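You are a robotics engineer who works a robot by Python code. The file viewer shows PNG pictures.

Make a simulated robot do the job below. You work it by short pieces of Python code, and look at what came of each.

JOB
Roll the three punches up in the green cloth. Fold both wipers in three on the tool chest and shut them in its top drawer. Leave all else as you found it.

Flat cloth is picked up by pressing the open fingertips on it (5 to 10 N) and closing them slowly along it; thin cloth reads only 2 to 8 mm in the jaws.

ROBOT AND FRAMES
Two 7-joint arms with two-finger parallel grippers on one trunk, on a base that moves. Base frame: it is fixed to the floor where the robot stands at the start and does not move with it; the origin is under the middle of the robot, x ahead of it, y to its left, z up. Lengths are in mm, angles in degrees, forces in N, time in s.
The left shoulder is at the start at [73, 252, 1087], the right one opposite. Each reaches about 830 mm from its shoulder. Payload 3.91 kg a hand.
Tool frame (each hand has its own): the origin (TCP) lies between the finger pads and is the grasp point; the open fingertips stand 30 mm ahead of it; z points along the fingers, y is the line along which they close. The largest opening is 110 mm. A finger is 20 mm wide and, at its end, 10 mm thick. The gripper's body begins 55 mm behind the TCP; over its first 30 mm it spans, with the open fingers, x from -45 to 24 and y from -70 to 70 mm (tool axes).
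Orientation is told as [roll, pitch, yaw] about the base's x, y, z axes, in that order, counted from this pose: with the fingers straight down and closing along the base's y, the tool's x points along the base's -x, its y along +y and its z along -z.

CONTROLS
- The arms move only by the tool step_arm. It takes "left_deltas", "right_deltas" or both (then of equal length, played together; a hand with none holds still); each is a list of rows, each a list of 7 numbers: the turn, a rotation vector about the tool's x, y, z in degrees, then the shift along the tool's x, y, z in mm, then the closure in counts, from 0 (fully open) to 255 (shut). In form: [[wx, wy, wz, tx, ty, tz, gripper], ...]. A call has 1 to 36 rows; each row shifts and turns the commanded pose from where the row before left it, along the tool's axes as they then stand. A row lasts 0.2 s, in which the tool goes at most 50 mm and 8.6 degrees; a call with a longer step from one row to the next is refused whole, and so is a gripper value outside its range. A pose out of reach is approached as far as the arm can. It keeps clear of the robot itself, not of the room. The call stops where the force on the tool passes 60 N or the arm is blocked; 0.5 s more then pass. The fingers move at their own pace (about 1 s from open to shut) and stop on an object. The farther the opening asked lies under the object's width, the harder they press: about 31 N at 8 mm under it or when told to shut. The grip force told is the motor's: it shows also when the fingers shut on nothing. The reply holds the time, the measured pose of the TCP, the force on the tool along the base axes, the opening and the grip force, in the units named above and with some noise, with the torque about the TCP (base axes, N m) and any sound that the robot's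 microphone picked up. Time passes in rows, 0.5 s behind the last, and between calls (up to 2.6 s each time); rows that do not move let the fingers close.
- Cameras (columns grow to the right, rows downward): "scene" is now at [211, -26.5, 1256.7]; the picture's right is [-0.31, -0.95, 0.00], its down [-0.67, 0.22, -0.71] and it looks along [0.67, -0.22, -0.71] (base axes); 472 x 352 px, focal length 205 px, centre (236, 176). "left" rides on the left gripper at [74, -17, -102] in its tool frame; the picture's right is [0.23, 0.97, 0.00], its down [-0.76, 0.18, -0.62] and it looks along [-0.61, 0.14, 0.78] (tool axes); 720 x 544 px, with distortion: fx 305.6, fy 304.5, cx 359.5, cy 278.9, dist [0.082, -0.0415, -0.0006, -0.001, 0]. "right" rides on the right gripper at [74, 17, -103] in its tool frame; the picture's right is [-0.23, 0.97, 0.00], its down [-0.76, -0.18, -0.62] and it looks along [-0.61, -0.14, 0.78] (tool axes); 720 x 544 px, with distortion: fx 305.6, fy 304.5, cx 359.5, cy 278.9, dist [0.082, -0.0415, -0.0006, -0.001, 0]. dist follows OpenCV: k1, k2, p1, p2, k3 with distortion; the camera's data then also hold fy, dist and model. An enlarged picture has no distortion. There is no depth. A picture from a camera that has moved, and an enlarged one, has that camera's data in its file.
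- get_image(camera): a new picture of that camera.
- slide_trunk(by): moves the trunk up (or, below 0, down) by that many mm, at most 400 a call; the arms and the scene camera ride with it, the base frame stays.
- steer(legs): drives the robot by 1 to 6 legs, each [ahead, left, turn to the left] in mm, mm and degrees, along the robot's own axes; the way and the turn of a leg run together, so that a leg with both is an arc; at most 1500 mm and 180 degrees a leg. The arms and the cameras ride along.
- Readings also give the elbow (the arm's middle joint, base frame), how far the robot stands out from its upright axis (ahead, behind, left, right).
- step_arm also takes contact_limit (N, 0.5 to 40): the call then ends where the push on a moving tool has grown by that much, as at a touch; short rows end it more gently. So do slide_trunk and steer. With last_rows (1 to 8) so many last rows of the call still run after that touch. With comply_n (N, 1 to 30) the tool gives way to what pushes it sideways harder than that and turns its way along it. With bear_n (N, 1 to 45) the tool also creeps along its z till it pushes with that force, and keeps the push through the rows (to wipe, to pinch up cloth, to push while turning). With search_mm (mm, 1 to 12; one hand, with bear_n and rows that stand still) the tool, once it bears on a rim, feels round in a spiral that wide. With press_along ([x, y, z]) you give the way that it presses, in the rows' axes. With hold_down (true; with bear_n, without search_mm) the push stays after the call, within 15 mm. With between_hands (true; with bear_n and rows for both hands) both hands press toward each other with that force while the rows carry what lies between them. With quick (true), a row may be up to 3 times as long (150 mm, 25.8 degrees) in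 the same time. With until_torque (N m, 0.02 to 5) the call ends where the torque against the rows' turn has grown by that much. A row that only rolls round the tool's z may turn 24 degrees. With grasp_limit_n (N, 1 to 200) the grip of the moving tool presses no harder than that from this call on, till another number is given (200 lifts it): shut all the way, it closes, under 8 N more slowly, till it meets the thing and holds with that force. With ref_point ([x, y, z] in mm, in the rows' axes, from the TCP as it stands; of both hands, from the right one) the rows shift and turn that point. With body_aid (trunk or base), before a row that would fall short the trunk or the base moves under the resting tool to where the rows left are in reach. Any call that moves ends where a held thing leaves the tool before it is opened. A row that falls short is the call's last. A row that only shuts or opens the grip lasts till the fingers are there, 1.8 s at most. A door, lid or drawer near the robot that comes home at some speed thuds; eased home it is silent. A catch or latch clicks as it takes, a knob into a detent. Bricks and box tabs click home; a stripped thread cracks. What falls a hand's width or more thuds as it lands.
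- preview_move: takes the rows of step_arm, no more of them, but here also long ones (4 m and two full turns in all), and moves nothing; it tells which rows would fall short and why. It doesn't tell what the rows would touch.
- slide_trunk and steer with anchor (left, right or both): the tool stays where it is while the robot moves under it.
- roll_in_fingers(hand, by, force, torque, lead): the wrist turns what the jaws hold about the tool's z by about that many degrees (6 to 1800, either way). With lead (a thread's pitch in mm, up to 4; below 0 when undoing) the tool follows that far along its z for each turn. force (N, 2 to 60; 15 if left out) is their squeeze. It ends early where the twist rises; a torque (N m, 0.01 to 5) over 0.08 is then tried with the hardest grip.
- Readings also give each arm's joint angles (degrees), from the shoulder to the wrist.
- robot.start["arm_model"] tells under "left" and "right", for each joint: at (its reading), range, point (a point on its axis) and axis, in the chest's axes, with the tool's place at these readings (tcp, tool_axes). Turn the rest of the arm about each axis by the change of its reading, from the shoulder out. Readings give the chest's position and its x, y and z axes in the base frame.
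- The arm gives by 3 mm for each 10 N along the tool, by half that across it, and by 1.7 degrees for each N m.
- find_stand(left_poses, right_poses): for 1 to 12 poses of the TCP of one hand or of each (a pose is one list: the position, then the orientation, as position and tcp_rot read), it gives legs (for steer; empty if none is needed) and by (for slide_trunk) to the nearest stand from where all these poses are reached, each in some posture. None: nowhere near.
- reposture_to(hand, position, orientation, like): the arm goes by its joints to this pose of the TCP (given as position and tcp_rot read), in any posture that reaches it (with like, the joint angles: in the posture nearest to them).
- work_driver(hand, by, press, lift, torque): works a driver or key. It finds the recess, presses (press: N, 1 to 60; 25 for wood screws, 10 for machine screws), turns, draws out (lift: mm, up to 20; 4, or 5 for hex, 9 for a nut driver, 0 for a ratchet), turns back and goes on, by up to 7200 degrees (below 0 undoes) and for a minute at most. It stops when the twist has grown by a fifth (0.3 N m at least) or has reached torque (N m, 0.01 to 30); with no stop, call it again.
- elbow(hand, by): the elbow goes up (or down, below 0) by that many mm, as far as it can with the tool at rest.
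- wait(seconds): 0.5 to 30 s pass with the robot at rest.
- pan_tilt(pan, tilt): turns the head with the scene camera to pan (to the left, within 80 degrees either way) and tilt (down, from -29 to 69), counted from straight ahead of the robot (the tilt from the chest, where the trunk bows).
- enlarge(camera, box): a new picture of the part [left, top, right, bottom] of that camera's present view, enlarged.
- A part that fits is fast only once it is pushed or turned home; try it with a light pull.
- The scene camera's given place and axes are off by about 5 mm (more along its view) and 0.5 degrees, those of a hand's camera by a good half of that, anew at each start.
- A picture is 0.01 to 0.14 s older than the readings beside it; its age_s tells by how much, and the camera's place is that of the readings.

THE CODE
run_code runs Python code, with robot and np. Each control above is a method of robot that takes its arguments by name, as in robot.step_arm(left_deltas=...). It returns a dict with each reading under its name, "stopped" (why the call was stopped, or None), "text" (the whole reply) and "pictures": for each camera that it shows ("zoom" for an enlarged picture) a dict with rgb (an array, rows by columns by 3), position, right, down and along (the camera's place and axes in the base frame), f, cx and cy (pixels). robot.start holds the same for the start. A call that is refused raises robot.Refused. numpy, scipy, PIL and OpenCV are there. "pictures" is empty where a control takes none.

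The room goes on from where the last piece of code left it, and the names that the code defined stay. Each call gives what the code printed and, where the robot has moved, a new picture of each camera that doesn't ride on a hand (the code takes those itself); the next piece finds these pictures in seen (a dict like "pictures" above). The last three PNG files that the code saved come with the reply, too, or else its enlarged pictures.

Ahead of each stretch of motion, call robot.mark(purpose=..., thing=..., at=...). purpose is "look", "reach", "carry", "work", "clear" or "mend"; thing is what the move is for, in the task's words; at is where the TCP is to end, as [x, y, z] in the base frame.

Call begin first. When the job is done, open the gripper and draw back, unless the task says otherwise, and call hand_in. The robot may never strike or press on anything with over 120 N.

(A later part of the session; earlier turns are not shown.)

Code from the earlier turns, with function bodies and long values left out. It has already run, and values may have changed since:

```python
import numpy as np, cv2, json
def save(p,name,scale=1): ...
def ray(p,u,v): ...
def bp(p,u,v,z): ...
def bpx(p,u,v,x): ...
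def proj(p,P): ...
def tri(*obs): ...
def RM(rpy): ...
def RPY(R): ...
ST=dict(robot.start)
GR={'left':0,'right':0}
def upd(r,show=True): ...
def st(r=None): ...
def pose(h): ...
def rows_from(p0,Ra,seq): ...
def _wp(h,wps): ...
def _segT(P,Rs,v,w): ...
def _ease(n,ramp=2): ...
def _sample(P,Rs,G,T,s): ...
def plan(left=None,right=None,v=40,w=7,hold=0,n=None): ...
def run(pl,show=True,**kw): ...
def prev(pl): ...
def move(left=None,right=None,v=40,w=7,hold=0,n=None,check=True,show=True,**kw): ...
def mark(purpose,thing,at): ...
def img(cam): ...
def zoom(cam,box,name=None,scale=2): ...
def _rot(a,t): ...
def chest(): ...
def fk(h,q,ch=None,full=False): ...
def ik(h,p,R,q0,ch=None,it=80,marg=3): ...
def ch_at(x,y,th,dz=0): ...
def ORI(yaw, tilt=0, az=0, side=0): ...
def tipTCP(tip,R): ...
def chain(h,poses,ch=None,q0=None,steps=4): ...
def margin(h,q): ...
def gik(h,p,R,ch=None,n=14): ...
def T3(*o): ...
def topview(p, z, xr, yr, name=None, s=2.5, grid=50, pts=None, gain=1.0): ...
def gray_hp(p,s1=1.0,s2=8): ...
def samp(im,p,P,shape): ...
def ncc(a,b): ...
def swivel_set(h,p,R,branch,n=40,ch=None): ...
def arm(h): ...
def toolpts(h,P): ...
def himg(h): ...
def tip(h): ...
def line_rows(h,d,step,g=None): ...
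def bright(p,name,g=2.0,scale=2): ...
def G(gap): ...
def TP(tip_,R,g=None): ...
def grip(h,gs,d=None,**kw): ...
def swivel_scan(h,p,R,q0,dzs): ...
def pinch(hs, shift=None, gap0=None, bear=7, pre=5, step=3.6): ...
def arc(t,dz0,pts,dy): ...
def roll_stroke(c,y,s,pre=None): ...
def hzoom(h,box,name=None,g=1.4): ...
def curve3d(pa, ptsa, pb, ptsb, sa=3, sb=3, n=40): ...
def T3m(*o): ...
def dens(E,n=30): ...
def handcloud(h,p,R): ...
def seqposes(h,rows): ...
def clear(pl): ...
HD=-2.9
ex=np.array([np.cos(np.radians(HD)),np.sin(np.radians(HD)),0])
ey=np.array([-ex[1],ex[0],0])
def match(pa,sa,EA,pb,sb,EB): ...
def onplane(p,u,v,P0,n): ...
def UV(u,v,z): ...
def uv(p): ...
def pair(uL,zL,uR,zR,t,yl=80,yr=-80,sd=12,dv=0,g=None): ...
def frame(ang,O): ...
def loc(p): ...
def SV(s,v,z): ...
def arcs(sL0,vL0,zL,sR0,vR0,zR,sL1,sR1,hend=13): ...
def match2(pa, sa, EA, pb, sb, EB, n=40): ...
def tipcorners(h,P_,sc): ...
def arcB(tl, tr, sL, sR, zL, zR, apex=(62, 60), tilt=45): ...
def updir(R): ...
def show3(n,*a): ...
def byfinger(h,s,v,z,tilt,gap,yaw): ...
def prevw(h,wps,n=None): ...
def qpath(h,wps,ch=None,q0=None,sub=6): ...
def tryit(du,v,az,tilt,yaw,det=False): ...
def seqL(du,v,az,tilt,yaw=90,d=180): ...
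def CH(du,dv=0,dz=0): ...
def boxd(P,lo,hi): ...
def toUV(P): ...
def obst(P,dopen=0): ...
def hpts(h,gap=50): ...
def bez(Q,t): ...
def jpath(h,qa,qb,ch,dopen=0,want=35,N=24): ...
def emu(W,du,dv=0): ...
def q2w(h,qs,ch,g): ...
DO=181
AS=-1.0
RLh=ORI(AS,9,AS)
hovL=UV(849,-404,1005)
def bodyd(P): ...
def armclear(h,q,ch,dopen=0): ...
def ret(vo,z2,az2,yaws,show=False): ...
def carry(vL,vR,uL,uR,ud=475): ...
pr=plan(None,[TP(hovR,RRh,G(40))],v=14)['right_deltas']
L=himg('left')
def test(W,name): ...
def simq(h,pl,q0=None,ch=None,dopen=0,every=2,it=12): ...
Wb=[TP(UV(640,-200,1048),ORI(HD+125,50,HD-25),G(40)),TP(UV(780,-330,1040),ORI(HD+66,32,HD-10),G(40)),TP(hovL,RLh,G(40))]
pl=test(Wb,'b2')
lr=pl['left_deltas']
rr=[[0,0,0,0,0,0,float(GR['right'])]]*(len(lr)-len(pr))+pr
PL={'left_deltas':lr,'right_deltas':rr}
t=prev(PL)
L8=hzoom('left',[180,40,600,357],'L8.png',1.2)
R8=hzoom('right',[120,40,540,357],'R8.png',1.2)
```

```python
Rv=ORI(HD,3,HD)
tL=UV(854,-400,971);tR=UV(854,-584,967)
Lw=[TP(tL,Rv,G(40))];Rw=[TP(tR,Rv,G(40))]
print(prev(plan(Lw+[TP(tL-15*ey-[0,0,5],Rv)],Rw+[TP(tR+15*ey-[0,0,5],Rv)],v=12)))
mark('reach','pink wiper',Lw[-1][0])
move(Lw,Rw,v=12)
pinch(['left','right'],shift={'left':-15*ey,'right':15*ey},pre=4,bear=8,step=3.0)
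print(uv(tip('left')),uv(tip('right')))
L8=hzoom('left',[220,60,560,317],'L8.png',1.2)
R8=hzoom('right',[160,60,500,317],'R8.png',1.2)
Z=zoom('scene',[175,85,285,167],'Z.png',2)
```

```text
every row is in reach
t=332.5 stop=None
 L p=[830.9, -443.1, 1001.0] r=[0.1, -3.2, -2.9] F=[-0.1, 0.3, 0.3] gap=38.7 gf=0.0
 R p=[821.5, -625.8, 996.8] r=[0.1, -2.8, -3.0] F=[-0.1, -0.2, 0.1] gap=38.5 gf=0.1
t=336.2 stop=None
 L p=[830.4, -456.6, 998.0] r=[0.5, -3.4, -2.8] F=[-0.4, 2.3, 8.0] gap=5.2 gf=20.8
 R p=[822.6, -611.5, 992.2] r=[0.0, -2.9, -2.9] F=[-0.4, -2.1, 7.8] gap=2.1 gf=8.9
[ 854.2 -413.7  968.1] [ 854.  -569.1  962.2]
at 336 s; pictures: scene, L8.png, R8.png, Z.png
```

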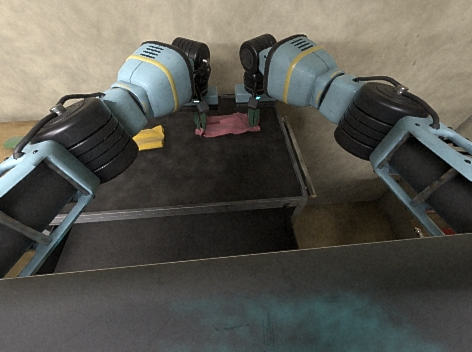

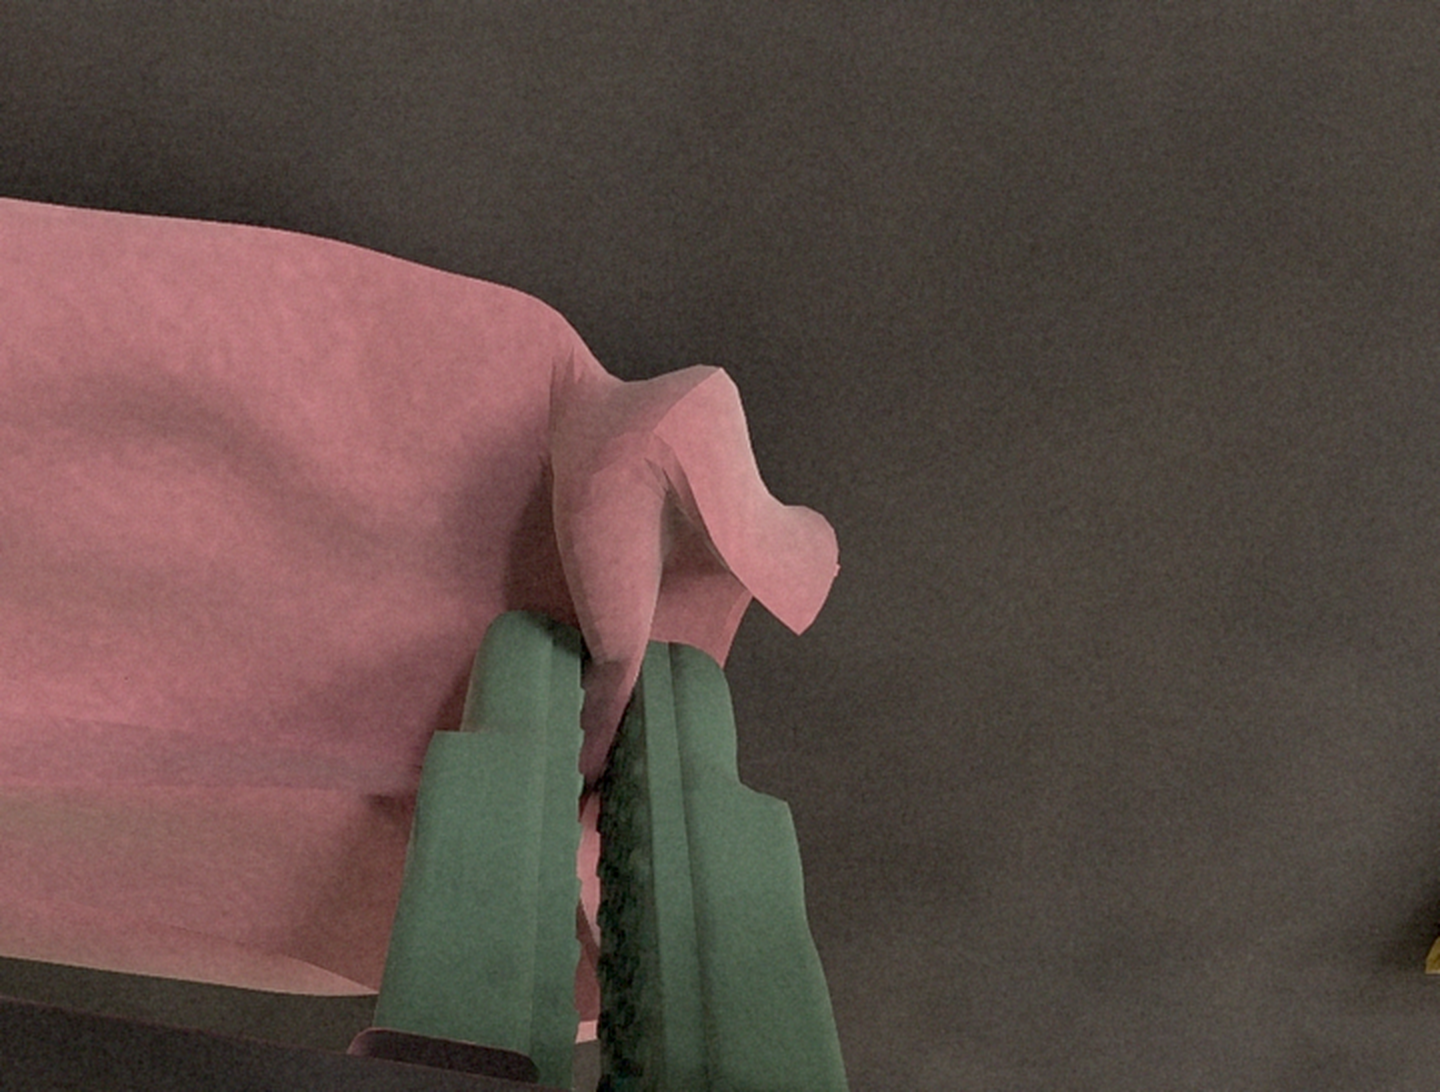

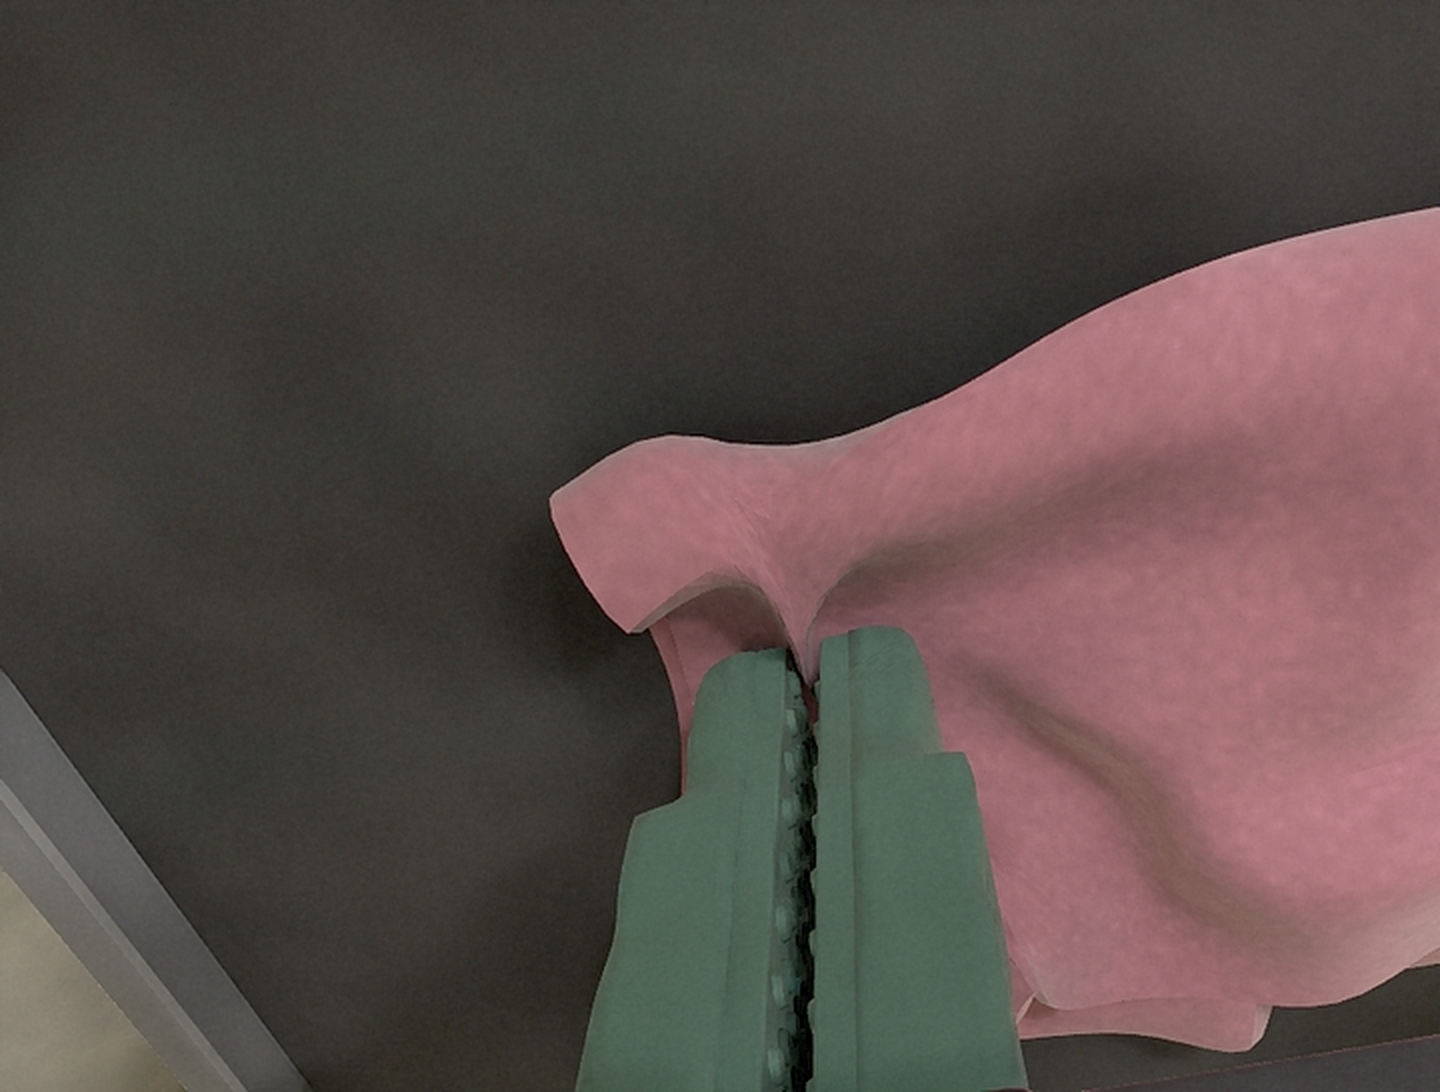

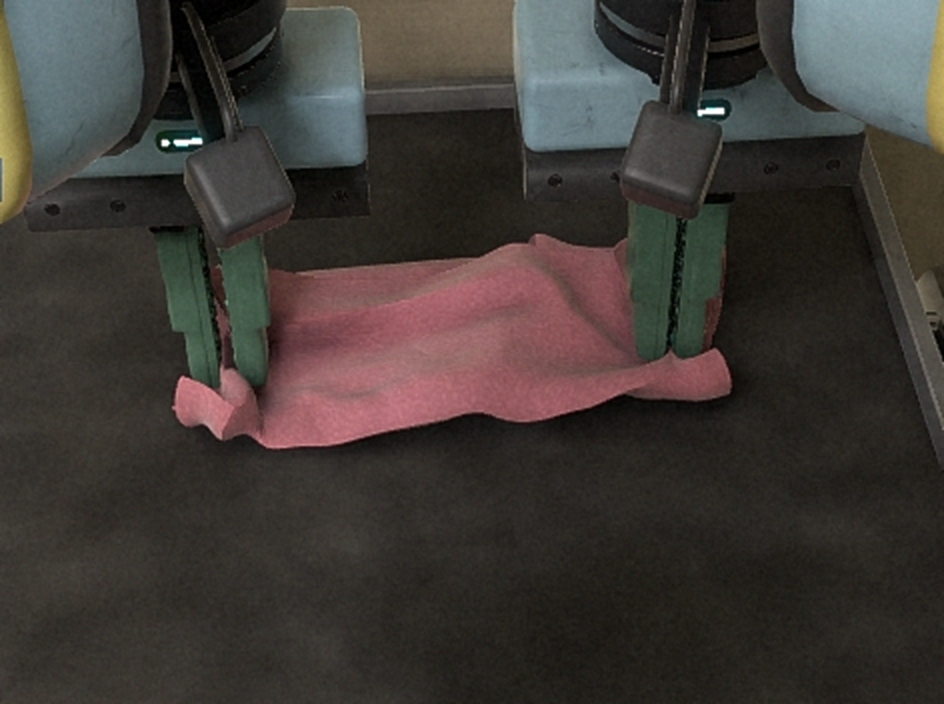

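```python
print(ST['left_torque'],ST['right_torque'])
def unpinch(hs,shift,g1,bear=5,n=8,g0=None,tail=2):
    out={}
    for h in hs:
        p,R=pose(h);d=R.T@np.array(shift[h],float);ga=g0 or ST[h+'_finger_gap']
        rows=[]
        for i in range(n):
            g=max(12,ga+(g1-ga)*(i+1)/n) if i>0 else 255
            rows.append([0,0,0,*map(float,d/n),float(G(g)) if i>0 else float(GR[h])])
        rows+=[[0,0,0,0,0,0,float(G(g1))]]*tail
        out[h+'_deltas']=rows
    r=robot.step_arm(**out,bear_n=bear);upd(r)
    for h in hs: GR[h]=G(g1)
    return r
mark('mend','pink wiper',pose('right')[0]-18*ey)
r=unpinch(['right'],{'right':-18*ey},42,bear=6,n=8,tail=3)
print(uv(tip('right')),ST['right_torque'],ST['right_ft_force'],ST.get('right_mean force'))
R8=hzoom('right',[160,60,500,317],'R8.png',1.2)
Z=zoom('scene',[175,85,285,167],'Z.png',2)
```

```text
[0.02, 0.02, 0.0] [-0.02, 0.05, 0.0]
t=338.6 stop=None
 L p=[830.1, -457.6, 998.2] r=[0.3, -3.5, -2.9] F=[0.6, 0.2, 7.4] gap=5.2 gf=20.6
 R p=[820.7, -627.5, 992.3] r=[0.2, -3.1, -2.7] F=[0.0, 2.9, 5.8] gap=40.6 gf=0.1
[ 853.  -585.1  962.3] [-0.04, 0.03, -0.01] [0.0, 2.9, 5.8] [0.15, 3.04, 6.42]
at 339 s; pictures: scene, R8.png, Z.png
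```

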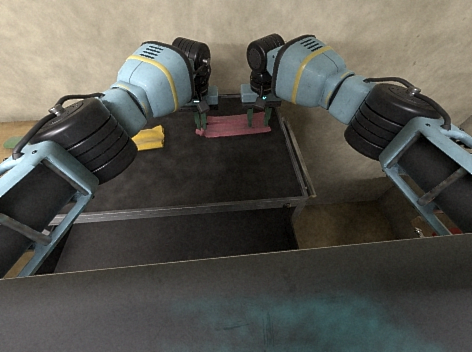

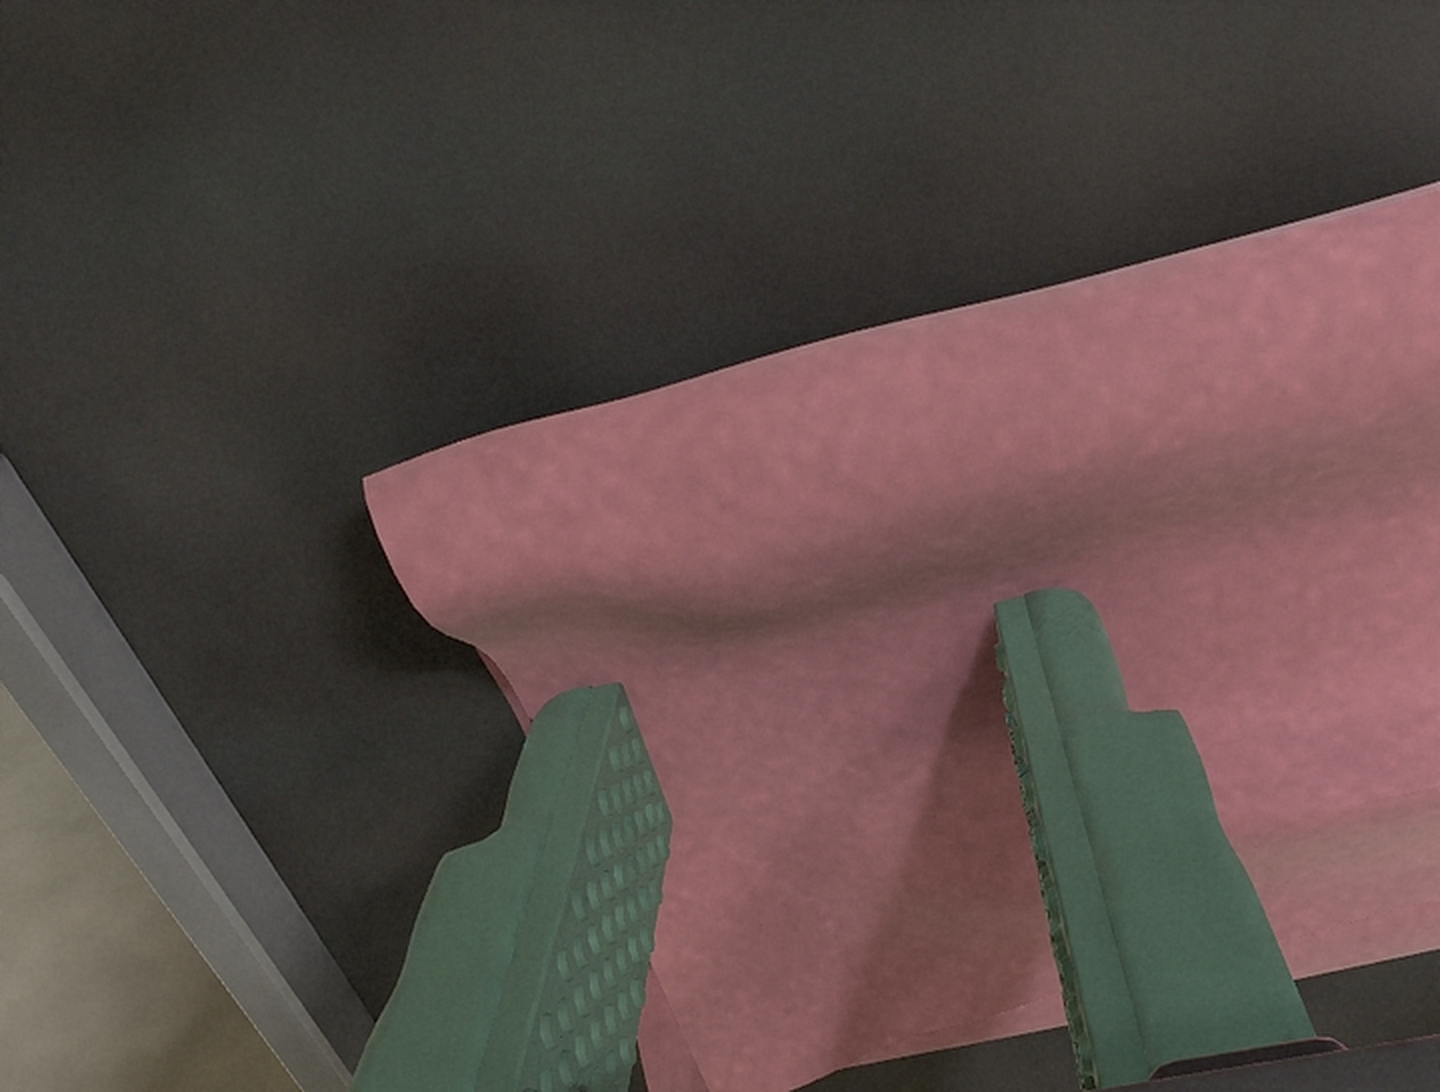

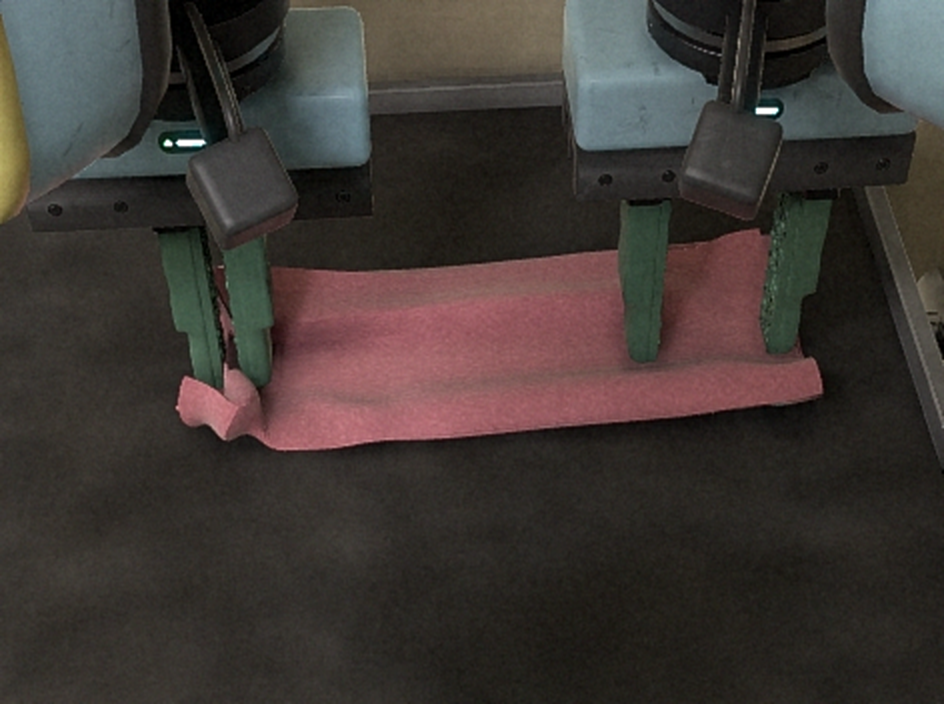

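```python
def bearpos(h,t0=(0.02,-0.01,0.0)):
    F=np.array(ST.get(h+'_mean force',ST[h+'_ft_force']));T=np.array(ST[h+'_torque'])-t0
    return F,T,round(((T@ex)-0.03*(F@ey))/max(F[2],1)*1000,1)
def lean(h,deg,bear=8,d=(0,0,0),n=4):
    p,R=pose(h);w=R.T@ex*deg;t=R.T@np.array(d,float)
    rows=[[*map(float,w/2),*map(float,t/2),float(GR[h])]]*2+[[0,0,0,0,0,0,float(GR[h])]]*(n-2)
    r=robot.step_arm(**{h+'_deltas':rows},bear_n=bear,ref_point=[0,0,30]);upd(r);print('load centre v',bearpos(h));return r
print(bearpos('right'))
r=lean('right',-1.3,d=1.5*ey)
```

```text
(array([0.1, 3. , 6.4]), array([-0.1,  0. , -0. ]), np.float64(-23.9))
t=339.6 stop=None
 L p=[830.1, -457.6, 998.2] r=[0.3, -3.5, -2.8] F=[1.0, 0.5, 7.1] gap=5.2 gf=20.4
 R p=[820.7, -626.7, 991.9] r=[-0.9, -3.1, -2.5] F=[-0.6, 0.9, 7.3] gap=40.6 gf=0.0
load centre v (array([-0.6,  0.8,  7.3]), array([0. , 0.1, 0. ]), np.float64(1.6))
at 340 s; pictures: scene
```

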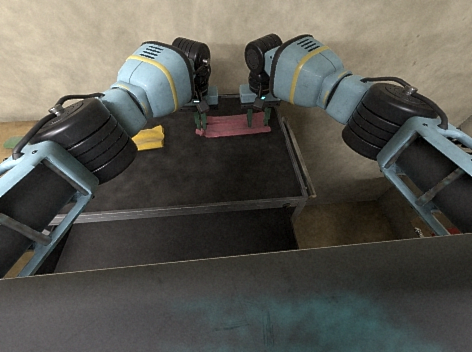

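```python
pinch(['right'],shift={'right':15*ey},pre=1,bear=9,step=3.0)
print(uv(tip('left')),uv(tip('right')))
R8=hzoom('right',[160,60,500,317],'R8.png',1.2)
Z=zoom('scene',[175,85,285,167],'Z.png',2)
```

```text
t=345.3 stop=None
 L p=[829.9, -457.8, 998.3] r=[0.3, -3.5, -2.8] F=[0.1, 0.4, 7.0] gap=5.2 gf=20.5
 R p=[822.2, -613.9, 992.1] r=[-1.3, -2.9, -2.9] F=[0.4, -2.1, 9.3] gap=4.2 gf=31.2
[ 853.8 -415.1  968.4] [ 853.7 -572.2  962.1]
at 345 s; pictures: scene, R8.png, Z.png
```

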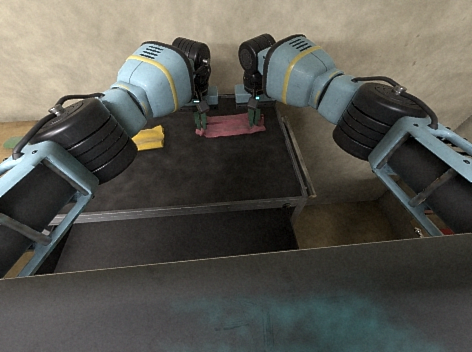

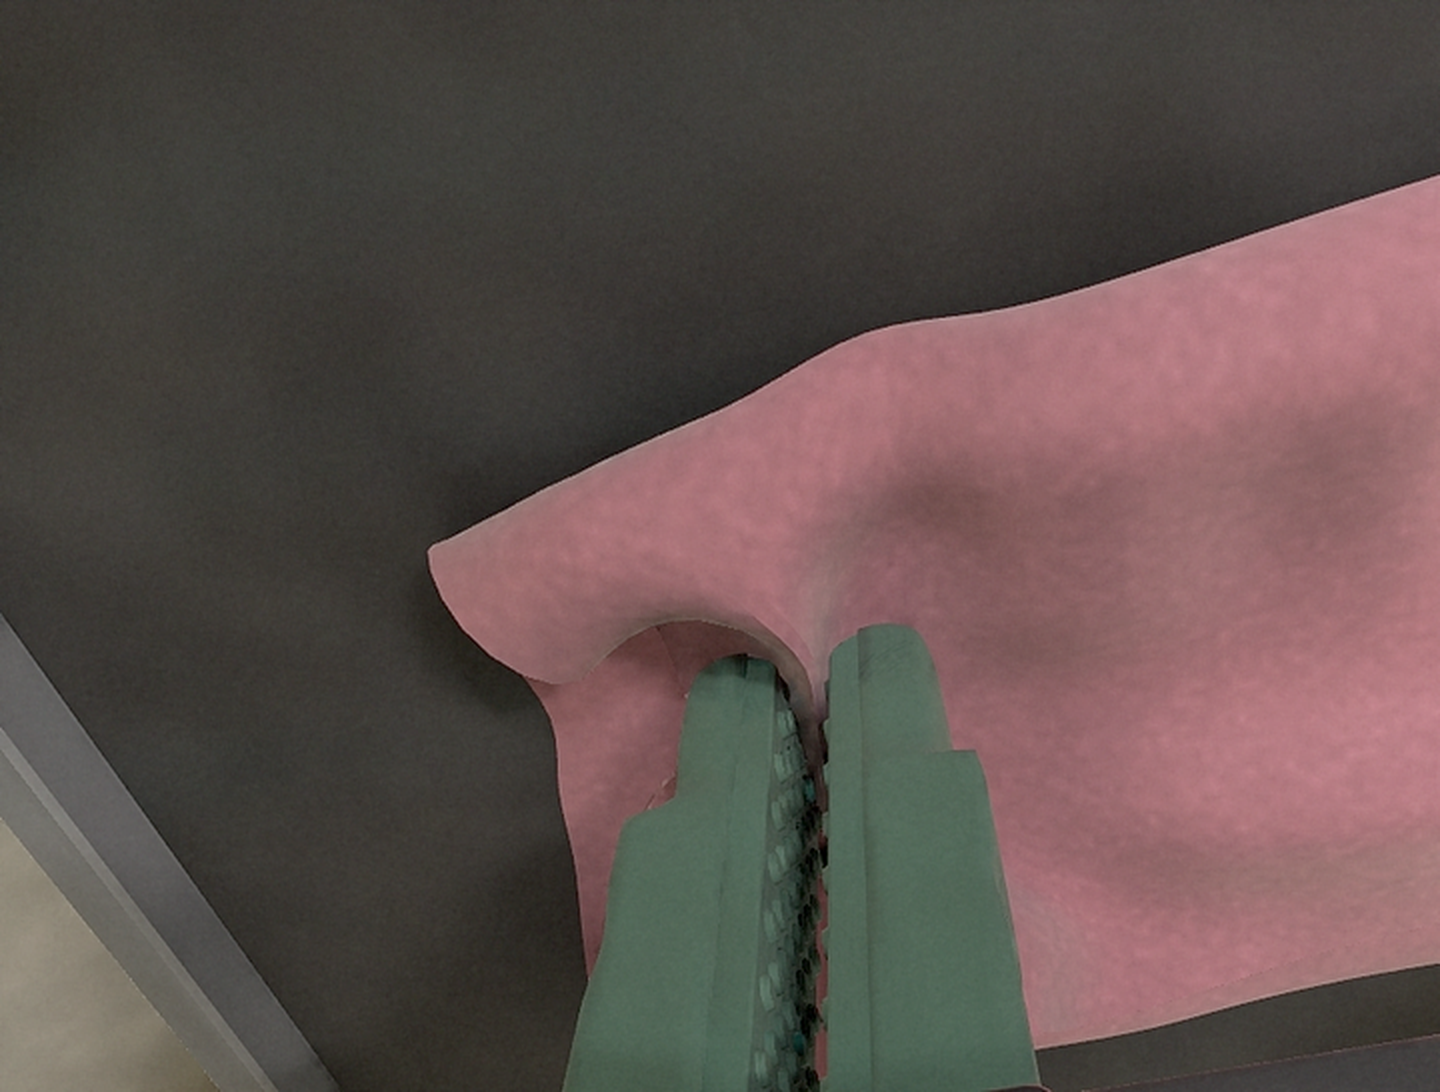

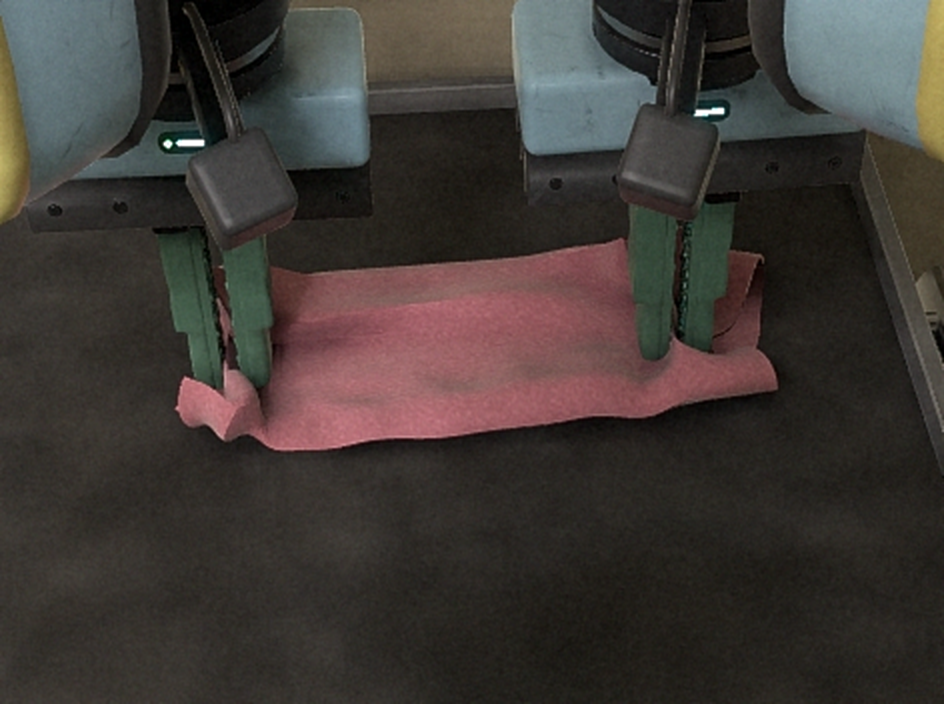

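```python
tl=tip('left');tr=tip('right');RL=pose('left')[1];RR=pose('right')[1]
RLc=ORI(HD,2,HD,-1.5);RRc=ORI(HD,2,HD,1.5)
Lw=[TP(tl+[0,0,20]-3*ex+0.5*ey,RL),TP(tl+[0,0,50]-25*ex+0.5*ey,RLc)]
Rw=[TP(tr+[0,0,21]-3*ex-0.5*ey,RR),TP(tr+[0,0,52]-25*ex-0.5*ey,RRc)]
pl=plan(Lw,Rw,v=10);clear(pl)
mark('carry','pink wiper',UV(478,-415,885))
move(Lw,Rw,v=10)
L8=hzoom('left',[220,60,560,317],'L8.png',1.2)
R8=hzoom('right',[160,60,500,317],'R8.png',1.2)
Z=zoom('scene',[175,75,285,157],'Z.png',2)
```

```text
clear [14, 14, 15, 17, 19, 21, 22, 23]
span [157, 158, 158, 158, 158, 158, 158, 158]
t=347.9 stop=None
 L p=[807.3, -455.8, 1043.8] r=[-1.9, -1.8, -3.1] F=[-0.4, 0.4, -0.5] gap=5.2 gf=20.7
 R p=[798.9, -614.5, 1039.8] r=[1.6, -1.9, -2.9] F=[0.1, 0.0, 0.0] gap=3.9 gf=30.7
at 348 s; pictures: scene, L8.png, R8.png, Z.png
```

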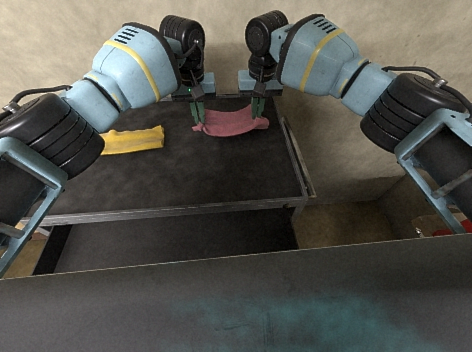

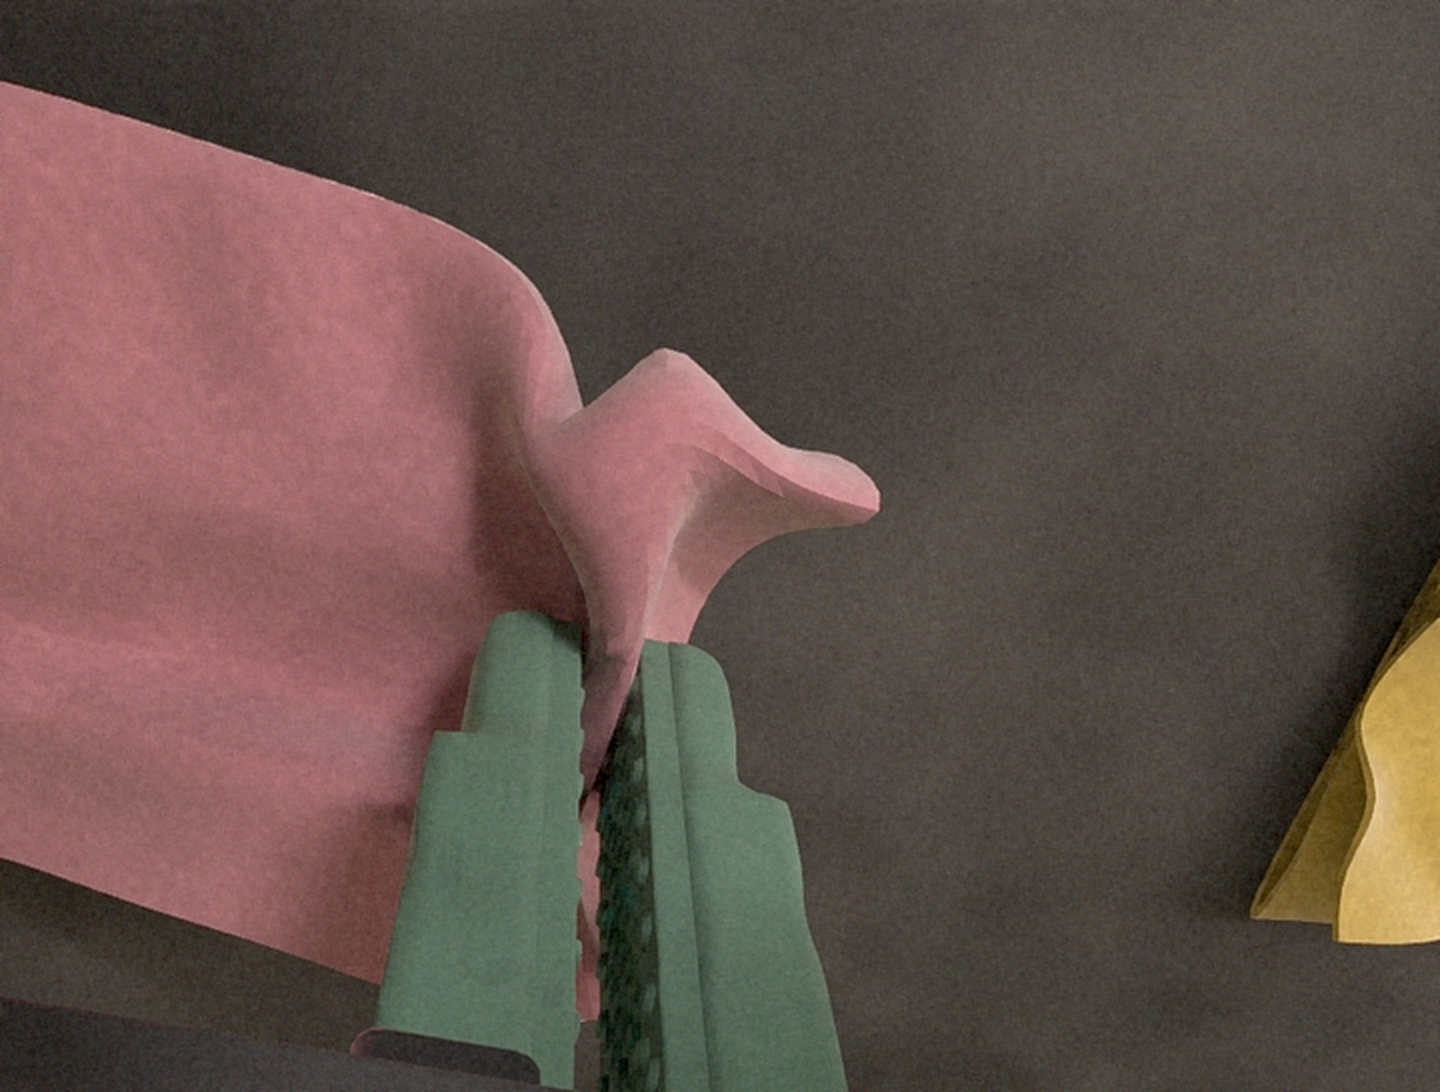

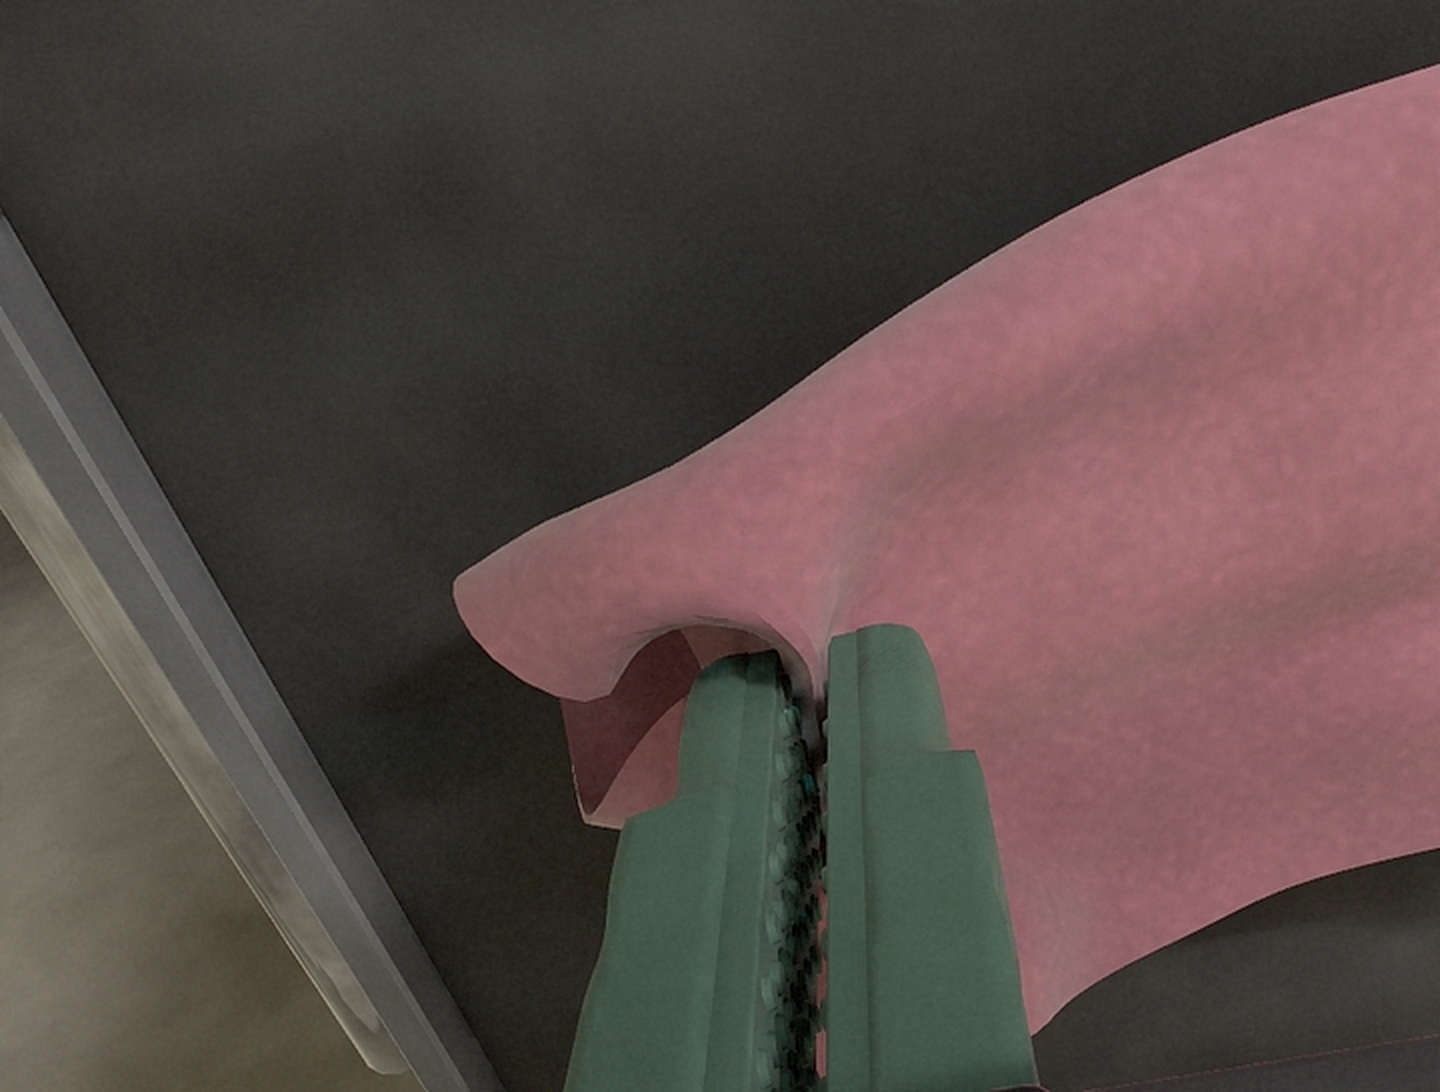

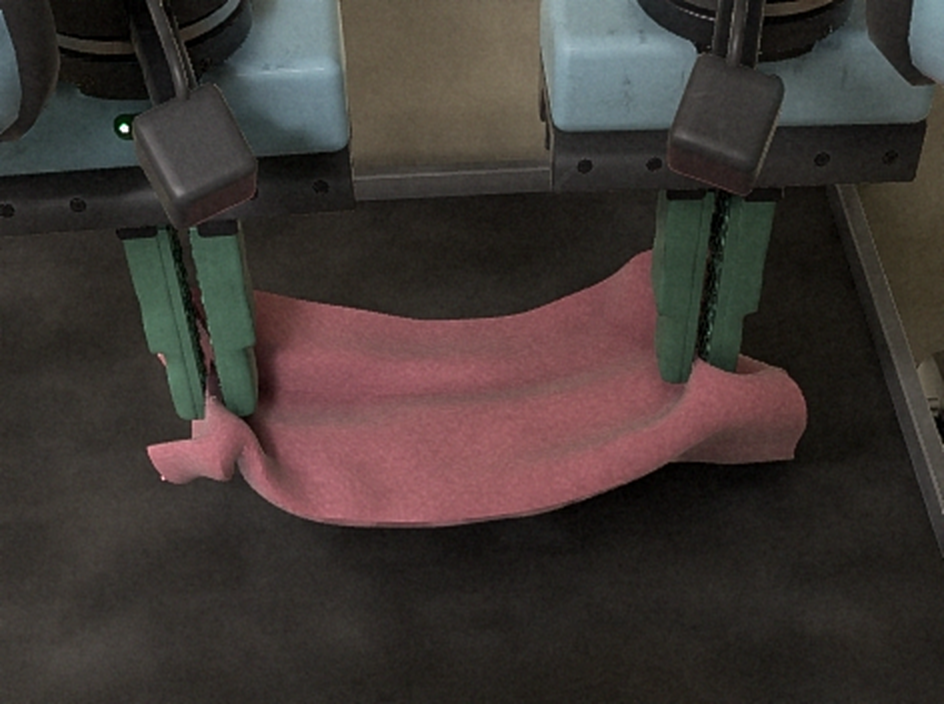

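```python
for n,(a,b),z in [('front inner',(905,562),934),('front inner R',(1212,324),934),('front outer',(930,595),934),('handle front',(1010,598),931),('wall R top',(1052,175),925),('wall R top2',(1180,335),925),('wall L top',(243,490),925),('wall L top2',(295,565),925),('floor R',(985,210),850),('floor R2',(1085,365),850)]:
    print(n,uv(bp(L,a/2,b/2,z)))
S=img('scene')
for n,(a,b),z in [('wall L top',(104,455),925),('wall L top2',(66,548),925),('floor L',(143,452),852),('floor L2',(110,543),852),('wall R',(576,415),925),('wall R2',(596,497),925)]:
    print('S',n,uv(bp(S,a/2,b/2,z)))
D1=zoom('scene',[20,200,120,275],'D1.png',2);bright(D1,'D1.png',2.5)
D2=zoom('scene',[230,190,330,265],'D2.png',2);bright(D2,'D2.png',2.5)
```

```text
front inner [ 412.4 -250.   934. ]
front inner R [ 410.  -638.5  934. ]
front outer [ 392.2 -250.3  934. ]
handle front [ 363.4 -295.6  931. ]
wall R top [ 577.8 -611.8  925. ]
wall R top2 [ 417.4 -611.9  925. ]
wall L top [577.3 -29.4 925. ]
wall L top2 [544.5 -29.8 925. ]
floor R [ 611.2 -653.6  850. ]
floor R2 [ 439.6 -627.8  850. ]
S wall L top [565.4 -37.1 925. ]
S wall L top2 [459.  -42.8 925. ]
S floor L [600.5 -24.8 852. ]
S floor L2 [479.4 -30.1 852. ]
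S wall R [ 571.2 -632.1  925. ]
S wall R2 [ 464.7 -630.6  925. ]
at 348 s; pictures: D1.png, D2.png
```

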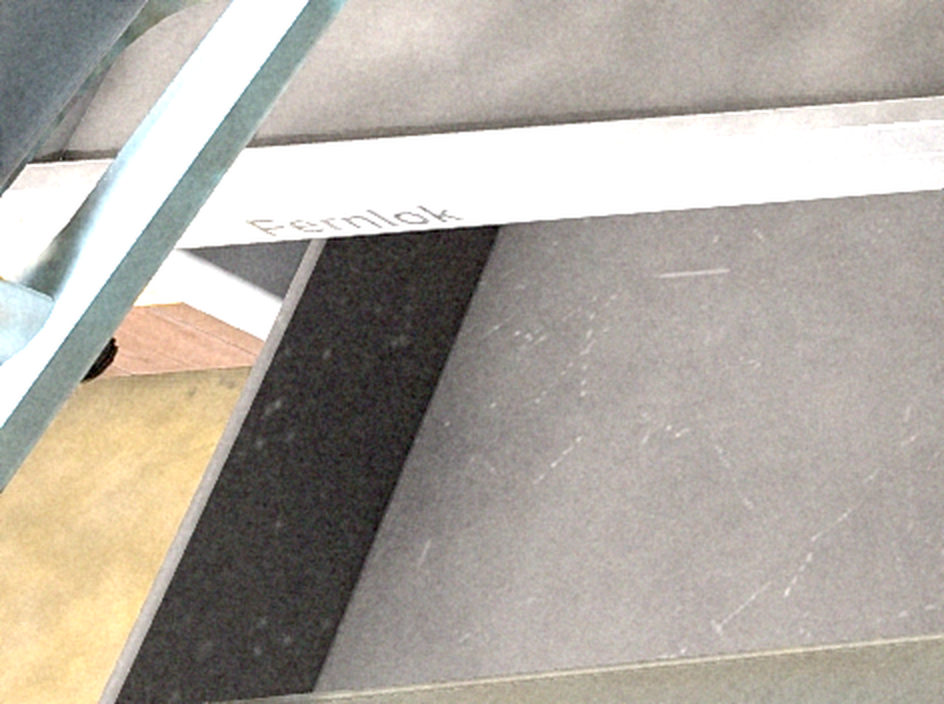

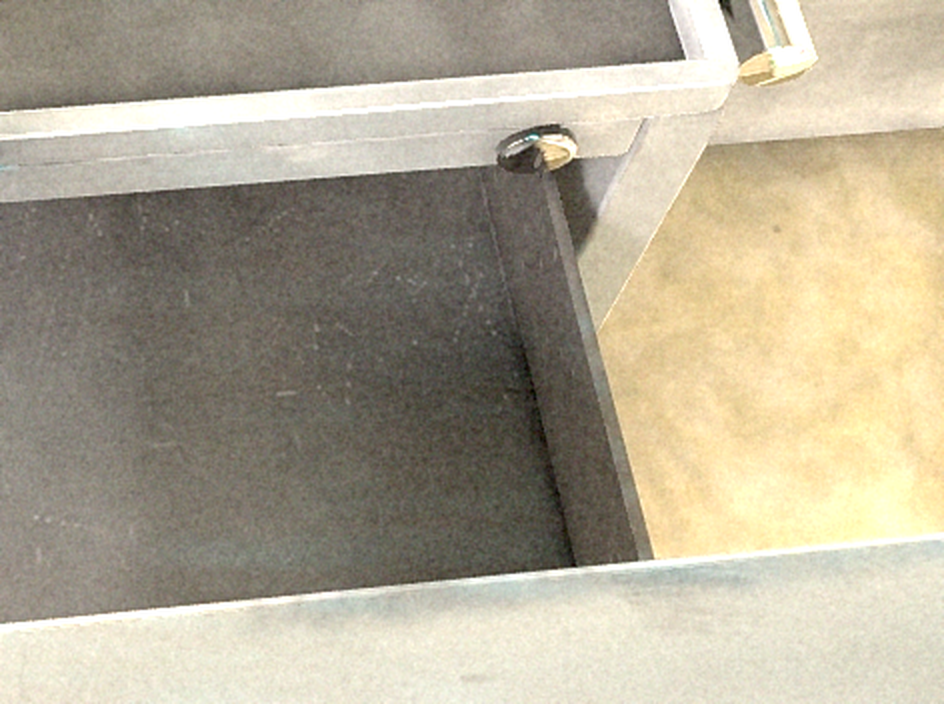

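```python
tl=uv(tip('left'));tr=uv(tip('right'));print(tl,tr)
vl=tl[1]+17+2;vr=tr[1]+17-2
RLd=ORI(HD,0,HD,-0.3);RRd=ORI(HD,0,HD,-1.3)
def car(v0,v1,dz,Rm,Rd,ud=483,u0=None):
    return [TP(UV(u0-60,v0+(v1-v0)*0.2,1031+dz),Rm),TP(UV(600,v0+(v1-v0)*0.8,1034+dz),Rm),TP(UV(520,v1,1030+dz),Rm),TP(UV(492,v1,1005+dz),Rm),TP(UV(ud+2,v1,960+dz),Rm),TP(UV(ud,v1,905+dz),Rd),TP(UV(ud,v1,880+dz),Rd)]
Lw=car(tl[1]+2,vl,0,ORI(HD,0,HD,-1.5),RLd,u0=tl[0]);Rw=car(tr[1]-2,vr,-4,ORI(HD,0,HD,1.0),RRd,u0=tr[0])
pl=plan(Lw,Rw,v=24);clear(pl);print(prev(pl))
simq('left',pl,dopen=0,every=4);simq('right',pl,every=4)
```

```text
[ 830.3 -415.4 1013.8] [ 830.  -572.5 1009.8]
clear [23, 24, 25, 26, 26, 26, 26, 26, 26, 25, 25, 25, 25, 25, 25, 25, 25, 25, 22, 19, 19, 19]
span [158, 159, 160, 161, 162, 162, 162, 162, 161, 161, 161, 161, 161, 161, 161, 161, 161, 161, 161, 161, 161, 161]
every row is in reach
   3 [101, 14, -86, 71, -91, 92, -123] 0 elb [ 568. -163. 1237.] wr [ 761. -404. 1251.] 197
   7 [107, 24, -94, 98, -85, 86, -106] 0 elb [ 554. -110. 1266.] wr [ 666. -398. 1254.] 214
   11 [111, 28, -97, 119, -85, 82, -89] 0 elb [ 543.  -86. 1284.] wr [ 570. -392. 1253.] 213
   15 [110, 27, -101, 134, -91, 79, -74] 0 elb [ 547.  -92. 1273.] wr [ 490. -391. 1219.] 192
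   19 [97, 24, -109, 130, -108, 77, -71] 0 elb [ 551. -105. 1203.] wr [ 483. -395. 1124.] 107
   3 [99, 21, -84, 76, 86, -94, 55] 0 elb [ 562. -810. 1226.] wr [ 761. -575. 1247.] 200
   7 [104, 29, -91, 101, 92, -89, 73] 0 elb [ 546. -853. 1250.] wr [ 666. -569. 1250.] 209
   11 [108, 32, -94, 122, 93, -85, 90] 0 elb [ 538. -870. 1268.] wr [ 570. -563. 1249.] 209
   15 [106, 30, -99, 136, 87, -81, 105] 0 elb [ 542. -863. 1257.] wr [ 490. -561. 1215.] 188
   19 [94, 27, -107, 131, 70, -81, 107] 0 elb [ 544. -848. 1185.] wr [ 483. -553. 1120.] 103
at 348 s; pictures: scene
```

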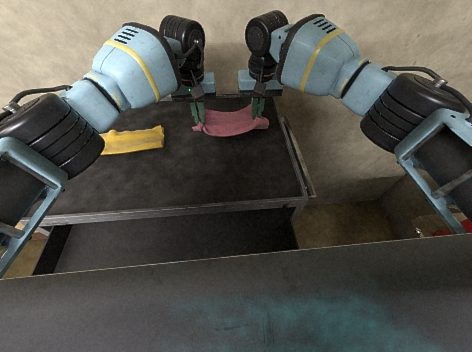

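```python
r=run(pl);arm('left');arm('right');print(uv(tip('left')),uv(tip('right')))
L8=hzoom('left',[140,20,640,398],'L8.png',1.5)
R8=hzoom('right',[80,20,580,398],'R8.png',1.5)
```

```text
t=352.8 stop=None
 L p=[461.9, -420.4, 910.4] r=[-0.3, 0.2, -2.8] F=[-0.2, 0.2, -0.2] gap=4.9 gf=20.4
 R p=[453.7, -581.0, 905.9] r=[-1.2, 0.1, -2.9] F=[0.0, 0.0, 0.2] gap=3.9 gf=30.7
left [79.7, 27.3, -97.0, 128.1, -116.3, 88.7, -77.7] elbow [517.0, -116.0, 1119.0] wrist [ 463.2 -419.3 1100.7] chest [195.0, -479.2, 1245.1]
right [79.0, 29.8, -97.4, 129.2, 62.8, -89.7, 101.3] elbow [473.0, -884.0, 1117.0] wrist [ 454.7 -577.1 1095.7] chest [195.0, -479.2, 1245.1]
[ 482.5 -396.7  880.4] [ 482.5 -557.9  875.9]
at 353 s; pictures: scene, L8.png, R8.png
```

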